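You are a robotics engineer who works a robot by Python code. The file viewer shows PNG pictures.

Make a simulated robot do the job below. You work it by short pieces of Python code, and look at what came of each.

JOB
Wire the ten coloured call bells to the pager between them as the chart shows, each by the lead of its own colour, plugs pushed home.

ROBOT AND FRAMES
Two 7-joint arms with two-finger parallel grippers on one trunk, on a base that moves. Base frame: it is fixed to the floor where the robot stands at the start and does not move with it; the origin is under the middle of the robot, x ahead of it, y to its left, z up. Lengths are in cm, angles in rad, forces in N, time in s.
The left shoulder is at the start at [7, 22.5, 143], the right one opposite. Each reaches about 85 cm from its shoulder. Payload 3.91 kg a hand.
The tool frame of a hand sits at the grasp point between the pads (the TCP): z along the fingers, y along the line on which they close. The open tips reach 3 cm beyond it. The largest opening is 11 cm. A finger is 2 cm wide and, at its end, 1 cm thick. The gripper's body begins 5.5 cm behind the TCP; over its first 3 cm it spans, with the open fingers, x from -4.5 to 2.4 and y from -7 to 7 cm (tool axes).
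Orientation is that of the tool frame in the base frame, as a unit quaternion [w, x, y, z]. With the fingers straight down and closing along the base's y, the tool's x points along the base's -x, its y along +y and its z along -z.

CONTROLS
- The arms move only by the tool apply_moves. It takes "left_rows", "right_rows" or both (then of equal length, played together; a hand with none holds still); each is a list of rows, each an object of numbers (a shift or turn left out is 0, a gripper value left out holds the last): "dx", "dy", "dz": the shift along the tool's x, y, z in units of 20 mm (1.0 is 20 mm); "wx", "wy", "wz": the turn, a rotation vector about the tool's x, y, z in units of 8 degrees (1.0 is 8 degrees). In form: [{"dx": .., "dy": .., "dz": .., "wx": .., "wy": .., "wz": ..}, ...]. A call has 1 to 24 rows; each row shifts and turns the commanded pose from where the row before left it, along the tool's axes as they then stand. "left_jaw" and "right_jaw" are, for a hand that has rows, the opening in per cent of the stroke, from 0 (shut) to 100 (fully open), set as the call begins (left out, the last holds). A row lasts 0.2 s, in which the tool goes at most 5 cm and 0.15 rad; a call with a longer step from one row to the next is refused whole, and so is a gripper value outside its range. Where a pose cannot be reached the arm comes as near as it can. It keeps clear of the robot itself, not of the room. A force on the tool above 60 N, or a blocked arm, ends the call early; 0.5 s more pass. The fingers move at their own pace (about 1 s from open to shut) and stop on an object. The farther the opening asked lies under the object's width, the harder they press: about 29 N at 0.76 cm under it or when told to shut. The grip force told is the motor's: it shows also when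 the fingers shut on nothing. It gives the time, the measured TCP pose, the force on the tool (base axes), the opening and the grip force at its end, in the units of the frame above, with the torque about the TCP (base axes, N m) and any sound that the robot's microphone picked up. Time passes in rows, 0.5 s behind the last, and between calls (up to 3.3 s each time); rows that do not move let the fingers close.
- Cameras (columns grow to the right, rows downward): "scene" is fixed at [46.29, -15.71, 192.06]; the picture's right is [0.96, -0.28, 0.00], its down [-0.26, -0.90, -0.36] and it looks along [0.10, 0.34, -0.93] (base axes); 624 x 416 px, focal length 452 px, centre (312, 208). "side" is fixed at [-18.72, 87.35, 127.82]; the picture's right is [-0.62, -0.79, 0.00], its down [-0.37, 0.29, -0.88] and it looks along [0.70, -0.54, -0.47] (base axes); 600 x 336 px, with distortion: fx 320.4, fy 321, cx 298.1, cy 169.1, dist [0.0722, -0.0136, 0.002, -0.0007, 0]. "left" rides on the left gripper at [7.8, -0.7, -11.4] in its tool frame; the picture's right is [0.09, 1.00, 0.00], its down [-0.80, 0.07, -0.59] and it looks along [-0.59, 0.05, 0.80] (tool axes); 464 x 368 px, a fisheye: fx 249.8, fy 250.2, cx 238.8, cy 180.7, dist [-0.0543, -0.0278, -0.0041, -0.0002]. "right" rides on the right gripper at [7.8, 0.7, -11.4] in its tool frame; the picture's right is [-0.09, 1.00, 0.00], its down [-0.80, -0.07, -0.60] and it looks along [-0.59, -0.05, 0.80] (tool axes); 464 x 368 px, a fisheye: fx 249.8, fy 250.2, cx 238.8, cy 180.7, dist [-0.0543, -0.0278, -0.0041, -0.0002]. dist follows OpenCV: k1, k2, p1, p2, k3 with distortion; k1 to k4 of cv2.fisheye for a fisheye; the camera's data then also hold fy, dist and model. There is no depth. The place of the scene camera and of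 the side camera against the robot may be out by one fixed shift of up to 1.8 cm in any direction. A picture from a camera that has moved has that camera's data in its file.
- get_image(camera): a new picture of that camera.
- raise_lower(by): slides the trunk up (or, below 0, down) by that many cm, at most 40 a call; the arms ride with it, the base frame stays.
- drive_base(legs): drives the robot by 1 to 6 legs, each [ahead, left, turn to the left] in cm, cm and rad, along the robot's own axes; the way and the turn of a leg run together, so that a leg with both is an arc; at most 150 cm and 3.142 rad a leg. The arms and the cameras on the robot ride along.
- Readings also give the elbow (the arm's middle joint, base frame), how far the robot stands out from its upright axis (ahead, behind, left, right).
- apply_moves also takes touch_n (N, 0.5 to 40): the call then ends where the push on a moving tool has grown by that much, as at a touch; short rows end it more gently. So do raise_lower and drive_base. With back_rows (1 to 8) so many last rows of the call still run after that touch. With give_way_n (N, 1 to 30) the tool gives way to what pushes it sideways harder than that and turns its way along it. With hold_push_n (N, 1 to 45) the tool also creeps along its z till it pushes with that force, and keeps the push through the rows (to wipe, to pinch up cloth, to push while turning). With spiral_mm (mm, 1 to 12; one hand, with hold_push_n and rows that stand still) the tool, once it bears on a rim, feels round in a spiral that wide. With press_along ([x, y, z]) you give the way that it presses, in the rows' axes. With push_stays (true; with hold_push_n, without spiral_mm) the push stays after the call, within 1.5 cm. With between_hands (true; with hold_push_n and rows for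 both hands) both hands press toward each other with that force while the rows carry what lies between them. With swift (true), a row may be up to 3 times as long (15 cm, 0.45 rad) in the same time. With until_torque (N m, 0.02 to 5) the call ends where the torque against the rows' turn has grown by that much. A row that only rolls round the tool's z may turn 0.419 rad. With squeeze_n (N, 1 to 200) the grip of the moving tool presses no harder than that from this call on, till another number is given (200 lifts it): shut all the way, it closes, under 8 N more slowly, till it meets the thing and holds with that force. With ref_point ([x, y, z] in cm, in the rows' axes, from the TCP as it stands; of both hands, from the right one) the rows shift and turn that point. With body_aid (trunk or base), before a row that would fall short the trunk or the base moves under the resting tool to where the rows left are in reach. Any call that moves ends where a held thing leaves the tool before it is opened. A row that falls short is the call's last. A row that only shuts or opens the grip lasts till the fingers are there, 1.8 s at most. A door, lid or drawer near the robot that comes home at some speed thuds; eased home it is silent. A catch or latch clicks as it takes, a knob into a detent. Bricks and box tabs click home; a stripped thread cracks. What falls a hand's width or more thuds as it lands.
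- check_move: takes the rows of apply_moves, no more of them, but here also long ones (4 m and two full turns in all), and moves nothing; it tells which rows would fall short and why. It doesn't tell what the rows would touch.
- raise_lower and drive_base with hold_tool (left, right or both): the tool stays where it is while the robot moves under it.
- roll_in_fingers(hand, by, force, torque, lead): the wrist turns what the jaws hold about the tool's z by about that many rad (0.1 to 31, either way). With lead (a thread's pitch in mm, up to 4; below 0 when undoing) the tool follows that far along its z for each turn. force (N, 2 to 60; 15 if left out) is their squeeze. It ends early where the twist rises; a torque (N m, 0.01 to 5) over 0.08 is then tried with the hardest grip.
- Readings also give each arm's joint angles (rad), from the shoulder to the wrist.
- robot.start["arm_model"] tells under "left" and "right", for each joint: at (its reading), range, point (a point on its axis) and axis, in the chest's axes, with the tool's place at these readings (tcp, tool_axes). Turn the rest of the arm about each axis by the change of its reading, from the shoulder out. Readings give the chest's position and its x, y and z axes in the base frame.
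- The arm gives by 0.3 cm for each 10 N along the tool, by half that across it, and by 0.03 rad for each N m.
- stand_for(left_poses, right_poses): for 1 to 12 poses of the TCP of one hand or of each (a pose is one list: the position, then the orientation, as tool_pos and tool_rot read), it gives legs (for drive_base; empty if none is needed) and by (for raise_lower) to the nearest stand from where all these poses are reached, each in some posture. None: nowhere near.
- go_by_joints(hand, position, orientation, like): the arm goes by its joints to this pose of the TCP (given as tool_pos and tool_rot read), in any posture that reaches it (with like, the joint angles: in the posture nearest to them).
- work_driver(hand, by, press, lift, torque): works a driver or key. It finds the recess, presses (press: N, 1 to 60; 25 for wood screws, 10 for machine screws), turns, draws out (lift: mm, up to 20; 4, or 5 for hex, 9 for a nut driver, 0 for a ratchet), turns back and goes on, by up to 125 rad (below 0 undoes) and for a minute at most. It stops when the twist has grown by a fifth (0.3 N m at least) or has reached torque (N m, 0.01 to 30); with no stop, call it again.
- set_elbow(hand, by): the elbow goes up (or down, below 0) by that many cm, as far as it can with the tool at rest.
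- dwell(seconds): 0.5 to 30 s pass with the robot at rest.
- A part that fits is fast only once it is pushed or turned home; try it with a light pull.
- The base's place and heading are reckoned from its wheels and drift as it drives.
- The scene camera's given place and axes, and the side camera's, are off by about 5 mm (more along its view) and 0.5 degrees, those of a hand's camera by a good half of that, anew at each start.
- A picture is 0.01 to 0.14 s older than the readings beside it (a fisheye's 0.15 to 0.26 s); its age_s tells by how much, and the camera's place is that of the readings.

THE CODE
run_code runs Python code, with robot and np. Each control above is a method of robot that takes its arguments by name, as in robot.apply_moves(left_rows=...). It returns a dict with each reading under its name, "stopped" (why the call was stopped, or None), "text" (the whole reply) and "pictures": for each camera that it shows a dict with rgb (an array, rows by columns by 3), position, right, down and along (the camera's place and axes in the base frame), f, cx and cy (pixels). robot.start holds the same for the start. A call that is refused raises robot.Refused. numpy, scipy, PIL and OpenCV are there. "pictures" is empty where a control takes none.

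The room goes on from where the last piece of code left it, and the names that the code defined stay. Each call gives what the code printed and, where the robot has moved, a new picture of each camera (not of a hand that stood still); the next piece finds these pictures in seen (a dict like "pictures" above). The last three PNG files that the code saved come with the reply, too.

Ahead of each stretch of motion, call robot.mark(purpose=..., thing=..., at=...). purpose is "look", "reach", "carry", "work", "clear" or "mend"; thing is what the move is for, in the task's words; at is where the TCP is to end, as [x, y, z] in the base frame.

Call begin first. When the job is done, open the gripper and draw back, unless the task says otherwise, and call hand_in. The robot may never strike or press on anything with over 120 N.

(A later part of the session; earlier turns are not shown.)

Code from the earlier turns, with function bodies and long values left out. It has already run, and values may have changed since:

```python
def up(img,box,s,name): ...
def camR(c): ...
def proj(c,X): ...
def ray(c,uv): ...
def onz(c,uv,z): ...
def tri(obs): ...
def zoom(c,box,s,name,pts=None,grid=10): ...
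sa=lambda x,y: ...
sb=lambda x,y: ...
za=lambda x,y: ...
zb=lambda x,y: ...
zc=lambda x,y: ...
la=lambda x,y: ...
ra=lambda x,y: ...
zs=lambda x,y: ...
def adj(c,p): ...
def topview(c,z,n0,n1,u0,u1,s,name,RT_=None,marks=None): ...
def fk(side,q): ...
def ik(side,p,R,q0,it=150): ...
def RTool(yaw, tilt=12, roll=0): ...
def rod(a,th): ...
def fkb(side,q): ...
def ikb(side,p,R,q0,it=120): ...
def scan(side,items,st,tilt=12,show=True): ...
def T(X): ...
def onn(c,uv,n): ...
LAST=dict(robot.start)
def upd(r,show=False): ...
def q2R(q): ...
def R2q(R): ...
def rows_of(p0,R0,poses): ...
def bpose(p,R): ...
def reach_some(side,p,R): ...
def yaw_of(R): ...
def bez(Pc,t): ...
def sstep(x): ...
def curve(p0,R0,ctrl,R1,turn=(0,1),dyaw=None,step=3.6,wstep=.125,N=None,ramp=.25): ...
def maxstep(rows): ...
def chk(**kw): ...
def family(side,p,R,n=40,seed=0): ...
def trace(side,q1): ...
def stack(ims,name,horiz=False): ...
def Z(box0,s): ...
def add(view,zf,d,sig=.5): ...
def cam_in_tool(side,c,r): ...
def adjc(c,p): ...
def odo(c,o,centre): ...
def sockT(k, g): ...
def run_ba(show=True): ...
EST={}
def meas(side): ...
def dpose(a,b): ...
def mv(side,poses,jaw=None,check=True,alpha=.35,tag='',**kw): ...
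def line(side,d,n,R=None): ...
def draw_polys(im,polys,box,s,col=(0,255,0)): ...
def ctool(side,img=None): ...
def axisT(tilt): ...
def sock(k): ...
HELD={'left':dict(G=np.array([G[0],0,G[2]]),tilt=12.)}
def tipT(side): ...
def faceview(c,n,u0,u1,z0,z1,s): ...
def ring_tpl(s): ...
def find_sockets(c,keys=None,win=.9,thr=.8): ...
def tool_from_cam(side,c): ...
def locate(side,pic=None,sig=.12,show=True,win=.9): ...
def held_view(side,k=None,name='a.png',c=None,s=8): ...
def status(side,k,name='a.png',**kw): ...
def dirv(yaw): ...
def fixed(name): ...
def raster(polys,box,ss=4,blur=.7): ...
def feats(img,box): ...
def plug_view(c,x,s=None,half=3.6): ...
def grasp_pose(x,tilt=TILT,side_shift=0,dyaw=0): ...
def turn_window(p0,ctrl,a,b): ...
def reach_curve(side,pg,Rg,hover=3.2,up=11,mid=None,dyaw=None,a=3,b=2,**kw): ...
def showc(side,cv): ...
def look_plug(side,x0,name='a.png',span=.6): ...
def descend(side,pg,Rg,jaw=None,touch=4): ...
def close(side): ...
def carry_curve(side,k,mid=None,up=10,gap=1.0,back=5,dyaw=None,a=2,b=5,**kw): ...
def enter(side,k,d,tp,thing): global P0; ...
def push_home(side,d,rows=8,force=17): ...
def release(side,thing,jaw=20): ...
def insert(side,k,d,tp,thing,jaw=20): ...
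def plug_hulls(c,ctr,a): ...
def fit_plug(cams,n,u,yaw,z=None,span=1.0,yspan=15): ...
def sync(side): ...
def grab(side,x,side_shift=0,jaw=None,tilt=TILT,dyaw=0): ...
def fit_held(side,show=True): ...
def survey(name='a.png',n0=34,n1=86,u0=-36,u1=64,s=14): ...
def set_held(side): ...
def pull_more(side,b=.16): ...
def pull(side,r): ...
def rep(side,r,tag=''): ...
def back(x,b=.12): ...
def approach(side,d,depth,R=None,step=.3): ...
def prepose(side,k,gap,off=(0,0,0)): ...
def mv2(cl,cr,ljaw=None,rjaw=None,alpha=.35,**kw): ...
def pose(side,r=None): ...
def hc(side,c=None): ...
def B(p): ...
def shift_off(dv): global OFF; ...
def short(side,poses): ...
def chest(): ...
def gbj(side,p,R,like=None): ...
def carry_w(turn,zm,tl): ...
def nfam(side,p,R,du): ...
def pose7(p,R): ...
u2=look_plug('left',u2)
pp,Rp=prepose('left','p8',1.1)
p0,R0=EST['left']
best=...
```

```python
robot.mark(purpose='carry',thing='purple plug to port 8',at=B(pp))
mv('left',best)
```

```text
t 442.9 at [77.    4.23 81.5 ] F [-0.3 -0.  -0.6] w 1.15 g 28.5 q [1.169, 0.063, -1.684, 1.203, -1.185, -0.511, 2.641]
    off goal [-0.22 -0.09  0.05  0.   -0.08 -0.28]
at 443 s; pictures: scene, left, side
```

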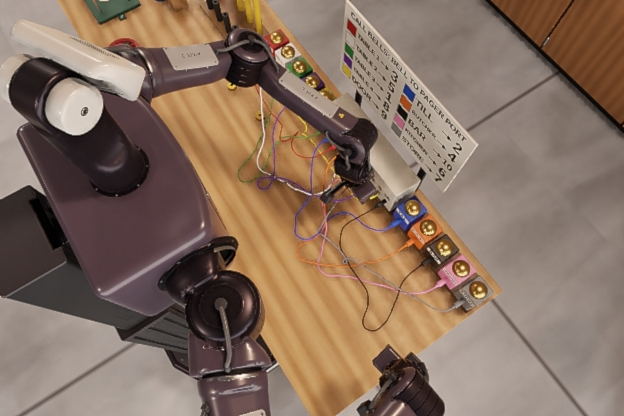

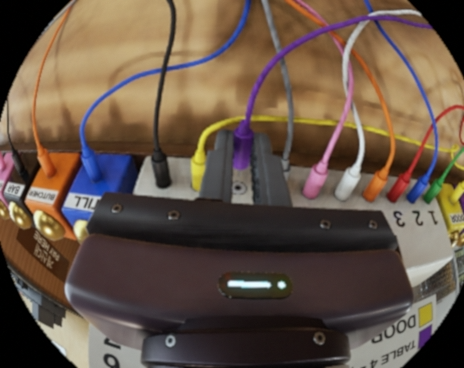

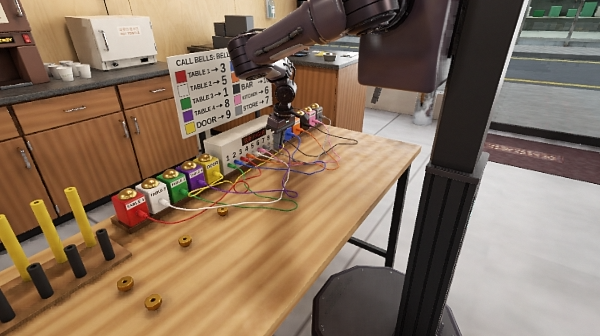

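```python
d,tp=status('left','p8',sig=.2)
```

```text
sockets ['p8'] max px 0.02 fit-reading [-0.05  0.1  -0.05  0.01  0.01  0.01] fit-EST [-0.16 -0.04 -0.11 -0.03 -0.01 -0.22]
socket-tip [ 1.33  0.1  -0.04] pin dir [ 1.   -0.01  0.  ]
at 443 s; pictures: a.png
```

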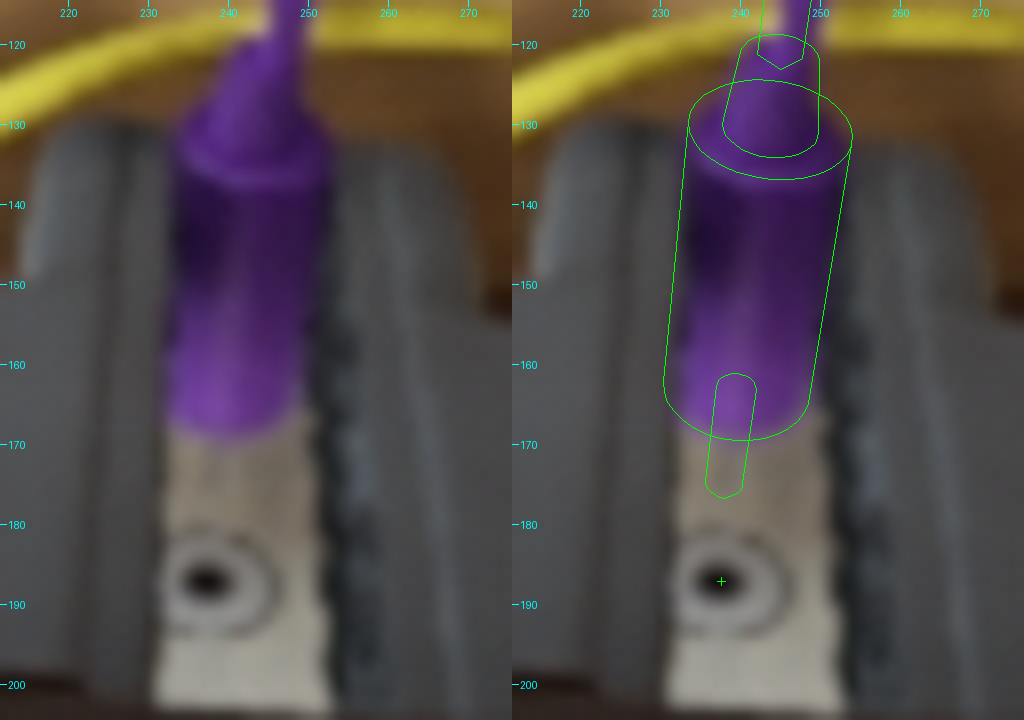

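```python
ok=insert('left','p8',d+[0,0,0.06],tp,'purple plug in port 8'); print(ok)
```

```text
enter t 444.8 at [79.02  4.33 81.56] F [-2.9 -2.9 -2.5] w 1.15 g 28.9 
    off goal [-0.35 -0.06  0.07 -0.01  0.42 -0.43]
    depth 0.55
push t 446.6 at [79.86  4.22 81.64] F [-16.3   0.5  -1.1] w 1.15 g 29.1 
    >> heard: snap
    off goal [ 0.61 -0.15  0.12  0.02  1.2  -0.27]
    depth 1.39
pull t 447.5 at [79.82  4.2  81.59] F [-2.3 -0.6 -1.4] w 1.15 g 29.2 
    off goal [ 0.85 -0.02 -0.05  0.15 -1.08  0.26]
    pull 0.89 [-2.5  -0.19 -0.61] moved -0.04
pull+ t 448.2 at [79.7   4.31 81.51] F [ 3.5 -2.8 -1.6] w 1.15 g 28.7 
    off goal [ 0.04  0.11 -0.08 -0.31 -0.53 -0.03]
    pull+ [ 2.7  -1.82 -1.34] -0.12
open t 449.9 at [79.82  4.14 81.58] F [ 0.6 -0.2 -1.2] w 2.16 g 0.1 
    off goal [ 0.13 -0.17  0.07  0.38  0.29  0.15]
True
at 450 s; pictures: scene, left, side
```

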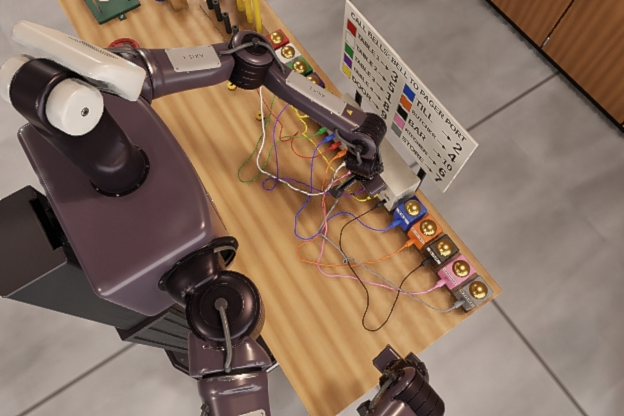

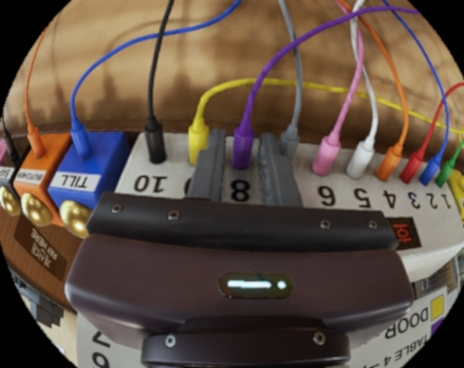

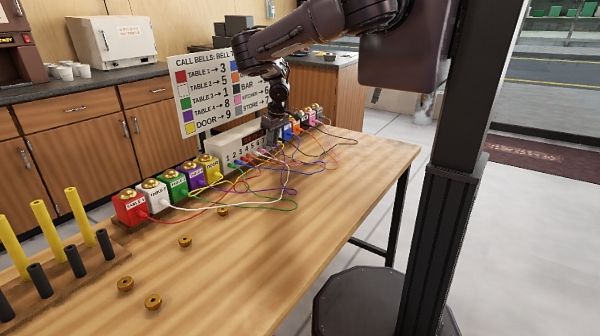

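```python
c=hc('left')
zoom(c,(130,100,464,215),4.2,'a.png')
topview(c,78.79,72,86,-12,28,34,'b.png')
```

```text
at 450 s; pictures: a.png, b.png
```

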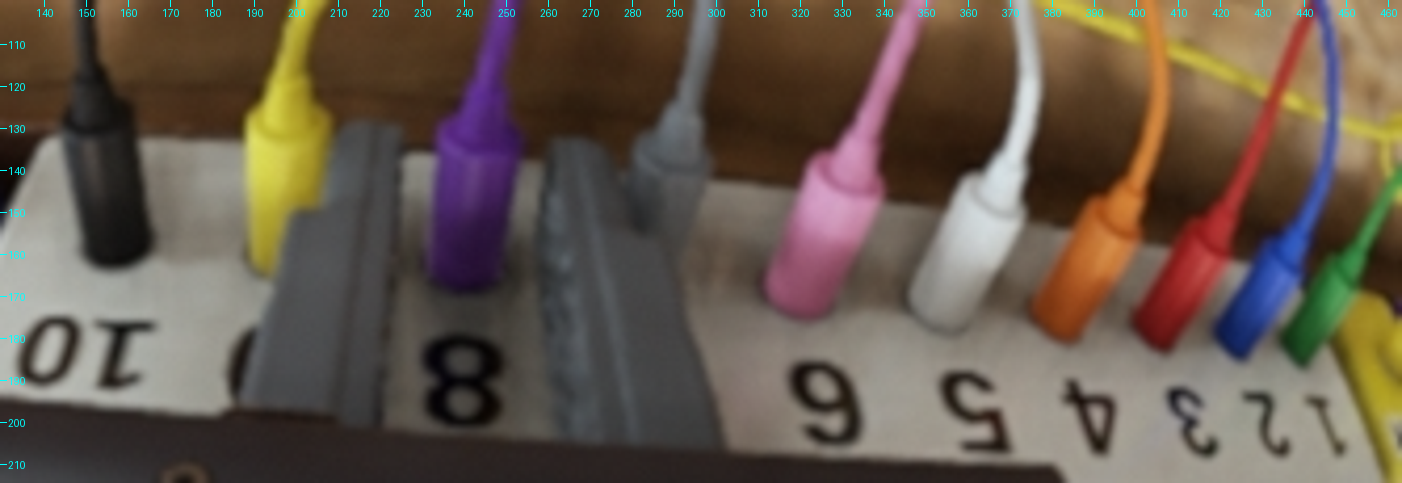

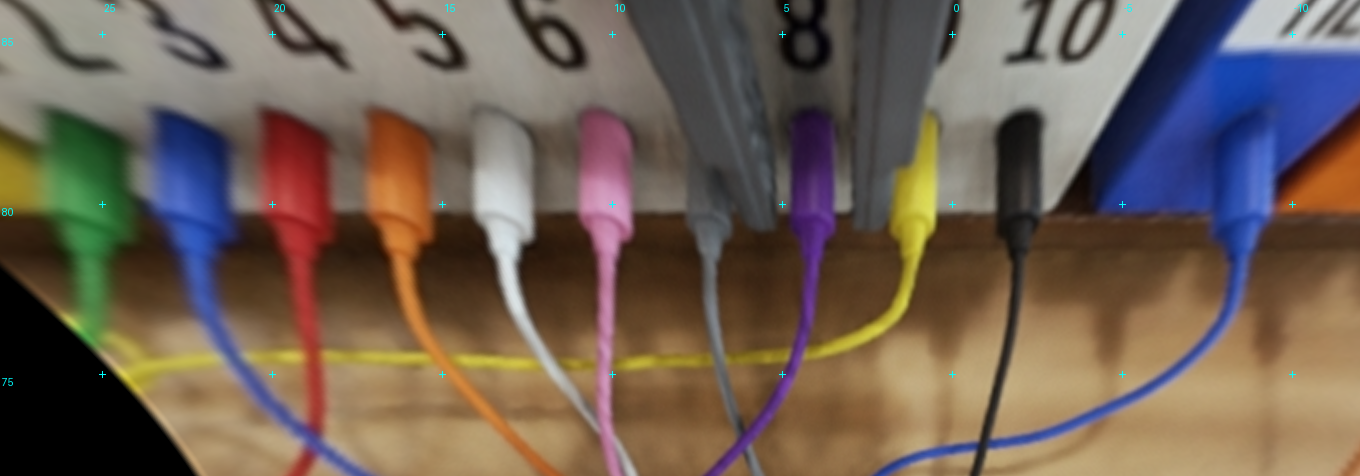

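```python
p0,R0=EST['left']
best=None
for tgt in [(55,40,94.),(58,36,93.)]:
    tgt=np.array(tgt)
    cv=curve(p0,R0,[p0+[0,0,8],p0+[-6,3,12],tgt],RTool(0,20),turn=(0.3,1),step=4.4)
    s=short('left',cv); print(s[:150])
    if s=='ok': best=cv; break
if best:
    showc('left',best)
    robot.mark(purpose='clear',thing='purple plug in port 8',at=B(tgt))
    mv('left',best)
```

```text
row 12, 13, 14, 15 (row 12: joint 4 at its end (1 is at the shoulder); short by 2.9 cm and 0.017 rad; the last pose is in reach with the trunk moved 
 row 13 (row 13: joint 4 at its end (1 is at the shoulder); short by 2.0 cm and 0.0 rad; the last pose is in reach with the trunk moved by 5.0 cm; wit
at 450 s; pictures: scene, side
```

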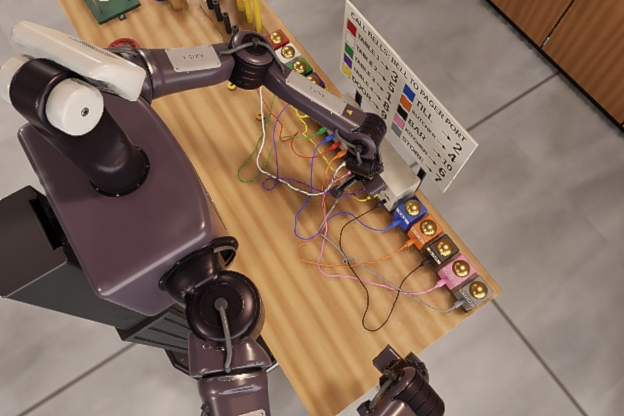

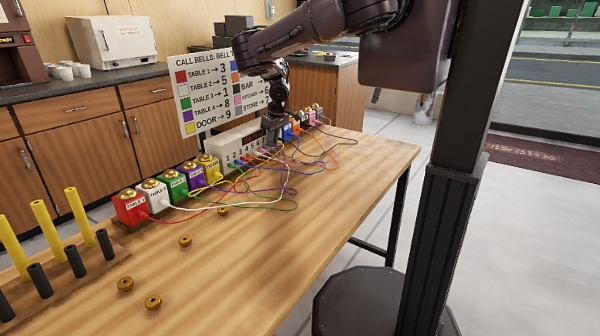

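```python
sc=fixed('scene'); sd=fixed('side')
topview(sc,78.79,66,90,-38,62,14,'a.png')
from PIL import Image
a=np.hstack([robot.start['pictures']['scene']['rgb'],sc['rgb']]); b=np.hstack([robot.start['pictures']['side']['rgb'],sd['rgb']])
b=np.pad(b,((0,0),(0,a.shape[1]-b.shape[1]),(0,0)))
Image.fromarray(np.vstack([a,b])).save('b.png')
zoom(sd,(100,40,340,240),6,'c.png')
```

```text
at 450 s; pictures: a.png, b.png, c.png
```

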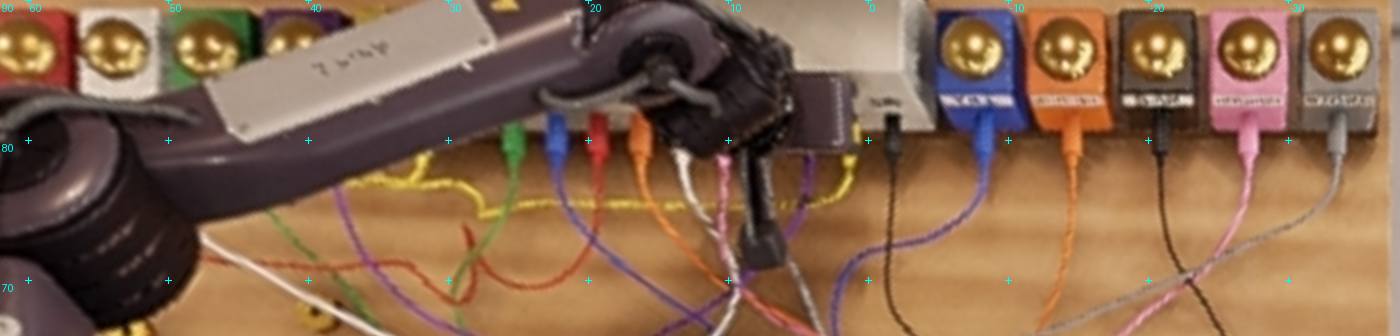

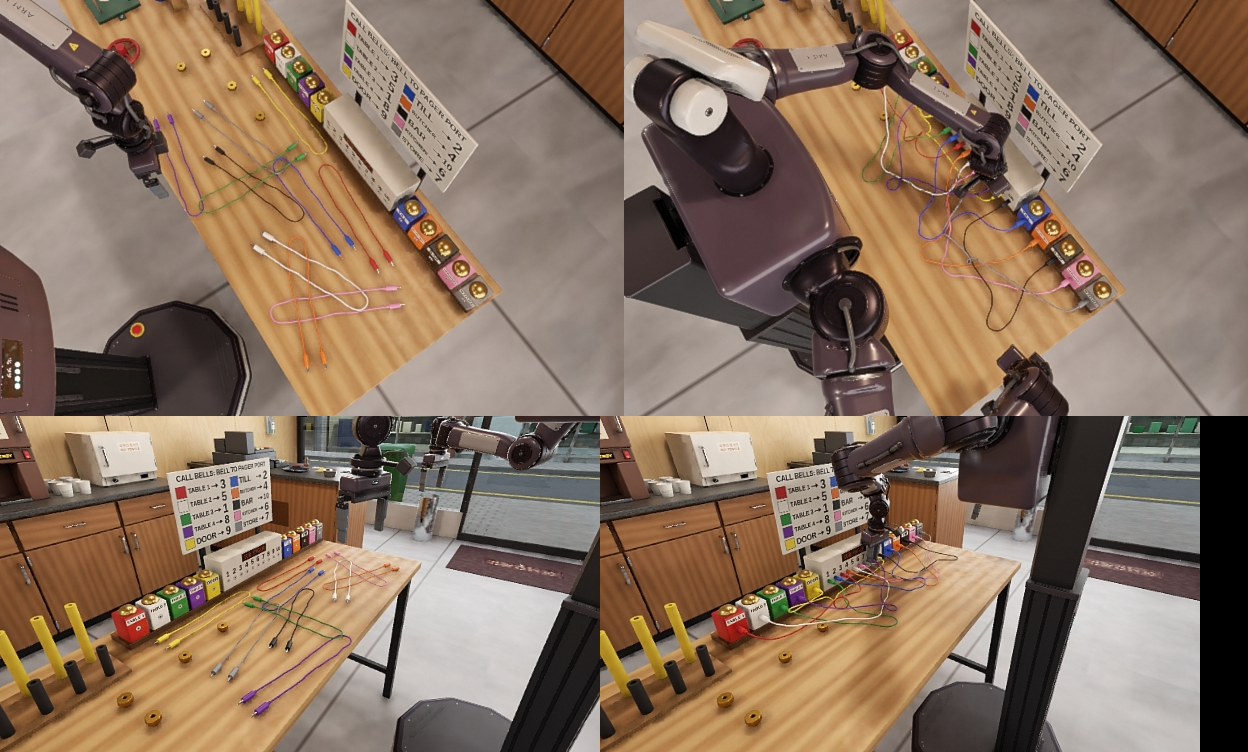

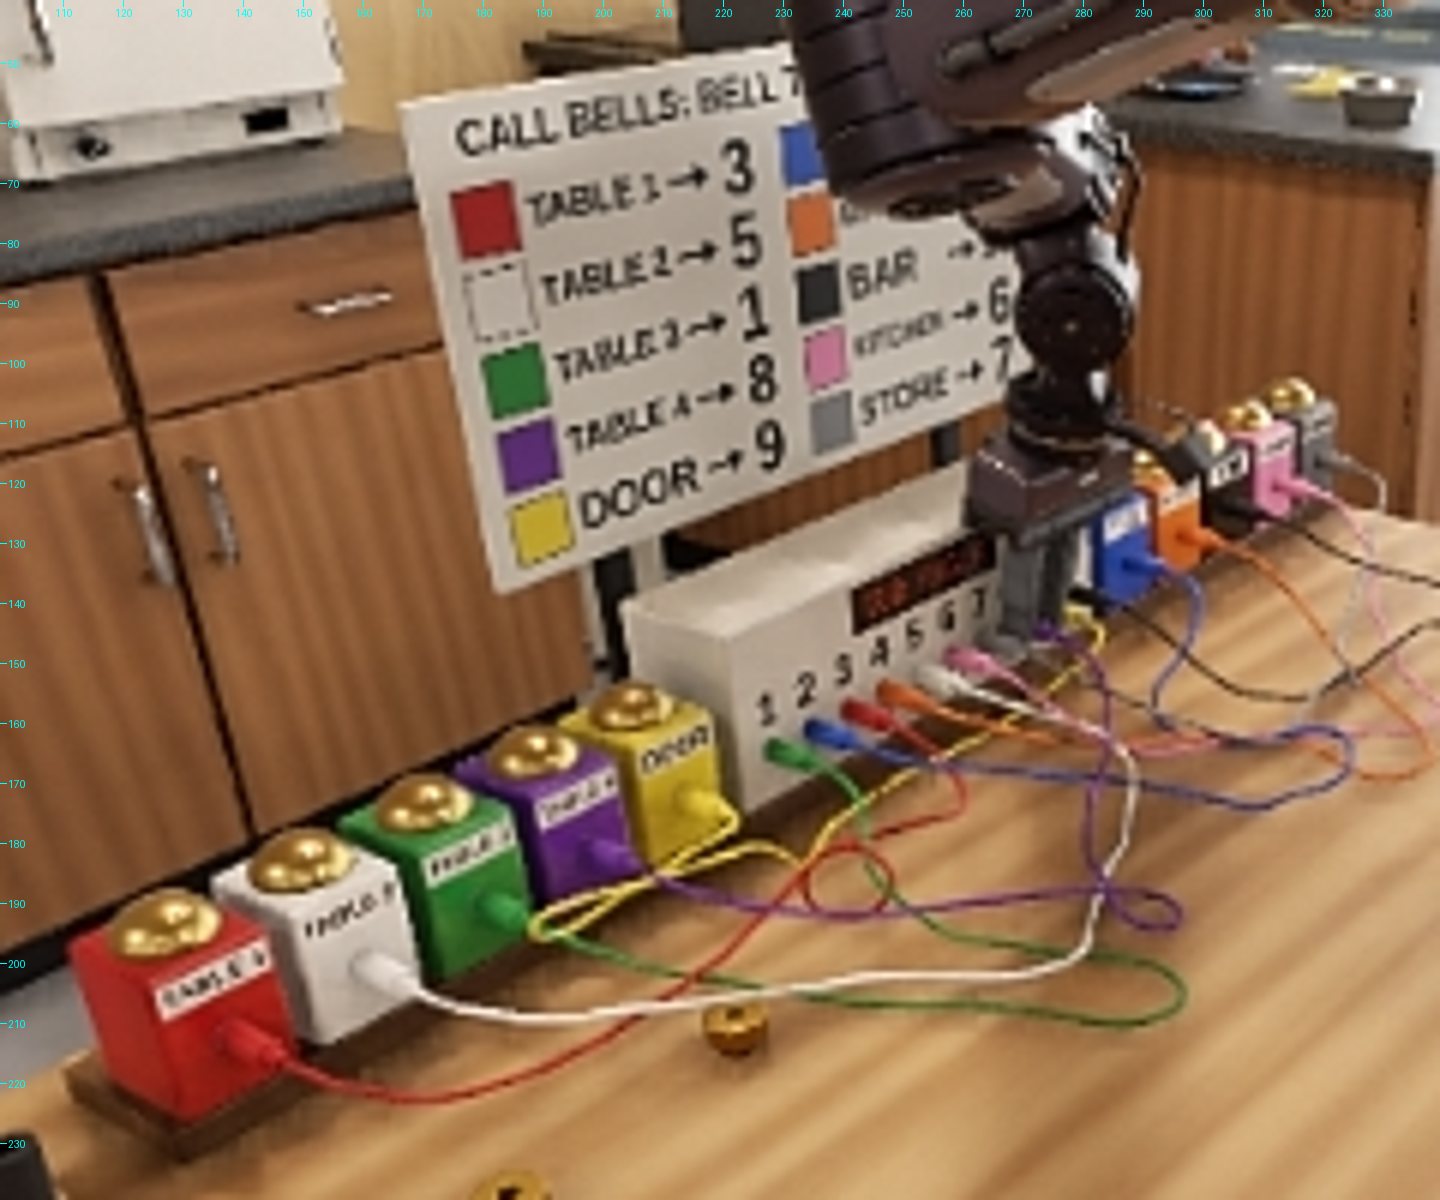

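```python
p0,R0=EST['left']
best=None
for tgt in [(58,26,90.),(60,22,90.),(62,18,90.)]:
    tgt=np.array(tgt)
    cv=curve(p0,R0,[p0+[0,0,8],p0+[-6,3,10],tgt],RTool(0,12),turn=(0.3,1),step=4.4)
    s=short('left',cv); print(s[:150])
    if s=='ok': best=cv; break
if best:
    showc('left',best)
    robot.mark(purpose='clear',thing='purple plug in port 8',at=B(tgt))
    mv('left',best)
```

```text
ok
11 [4.03 0.  ] [[79.8, 4.2, 82.8, 0.0], [74.2, 8.6, 89.6, 0.0], [65.8, 17.1, 90.5, 0.0], [58.8, 25.1, 90.1, 0.0]]
 t 454.8 at [57.85 26.33 89.99] F [-0.5  0.5  0.6] w 2.16 g 0.0 q [-0.634, 0.086, -0.098, 2.454, -0.358, -1.607, 0.489]
    off goal [-0.15  0.33 -0.01 -0.16 -0.07  0.18]
at 455 s; pictures: scene, left, side
```

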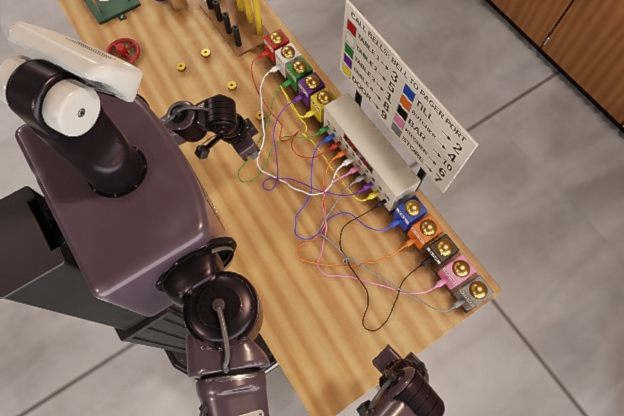

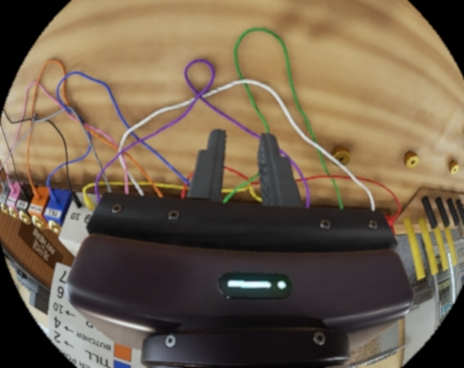

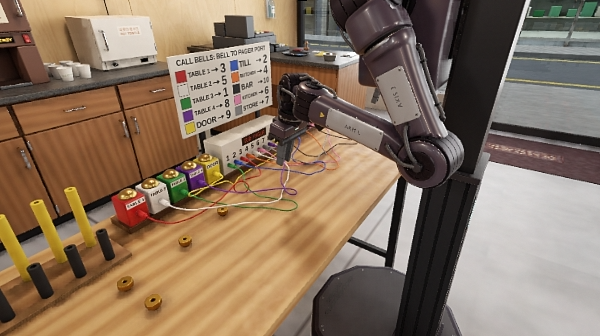

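```python
sc=fixed('scene'); sd=fixed('side')
topview(sc,78.79,70,90,-38,62,14,'a.png')
zoom(sd,(160,40,340,200),7,'b.png')
print(LAST['left_width'],LAST['right_width'],LAST['left_contact_force'],LAST['right_contact_force'])
```

```text
2.16 2.17 [-0.6, 0.3, 0.6] [-1.0, 0.6, 0.4]
at 455 s; pictures: a.png, b.png
```

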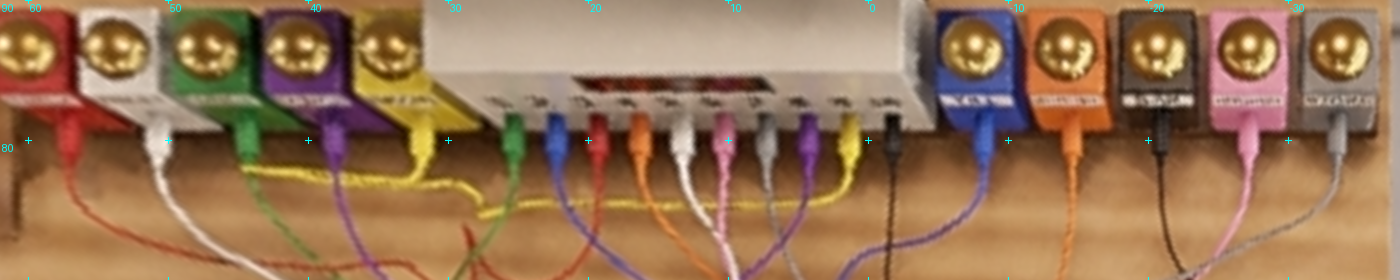

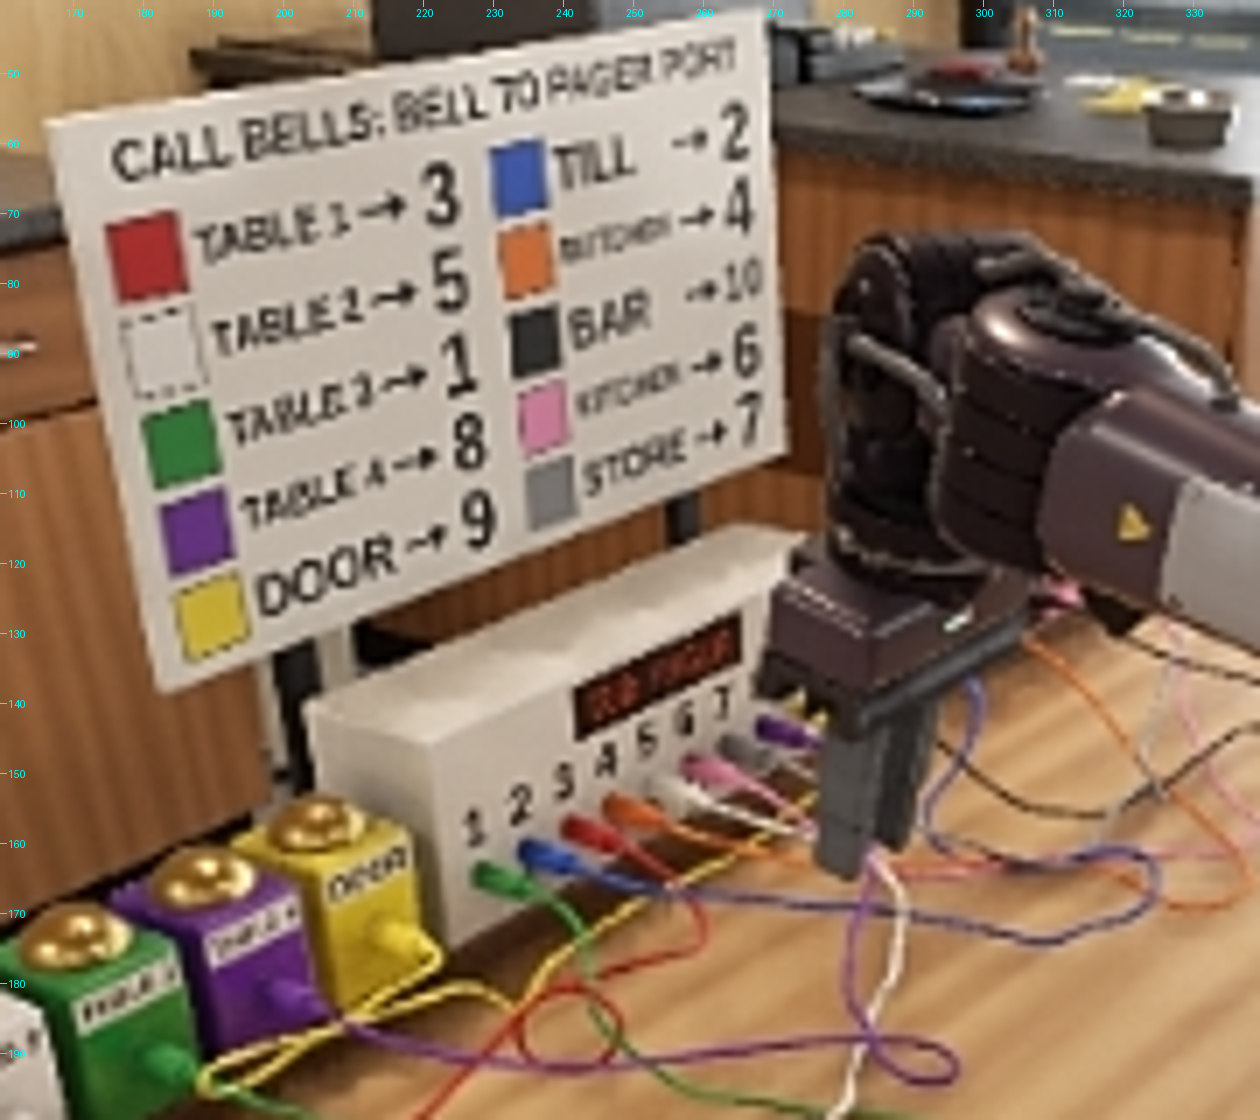

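Request:
hand_in()

```text
Handed in.
```

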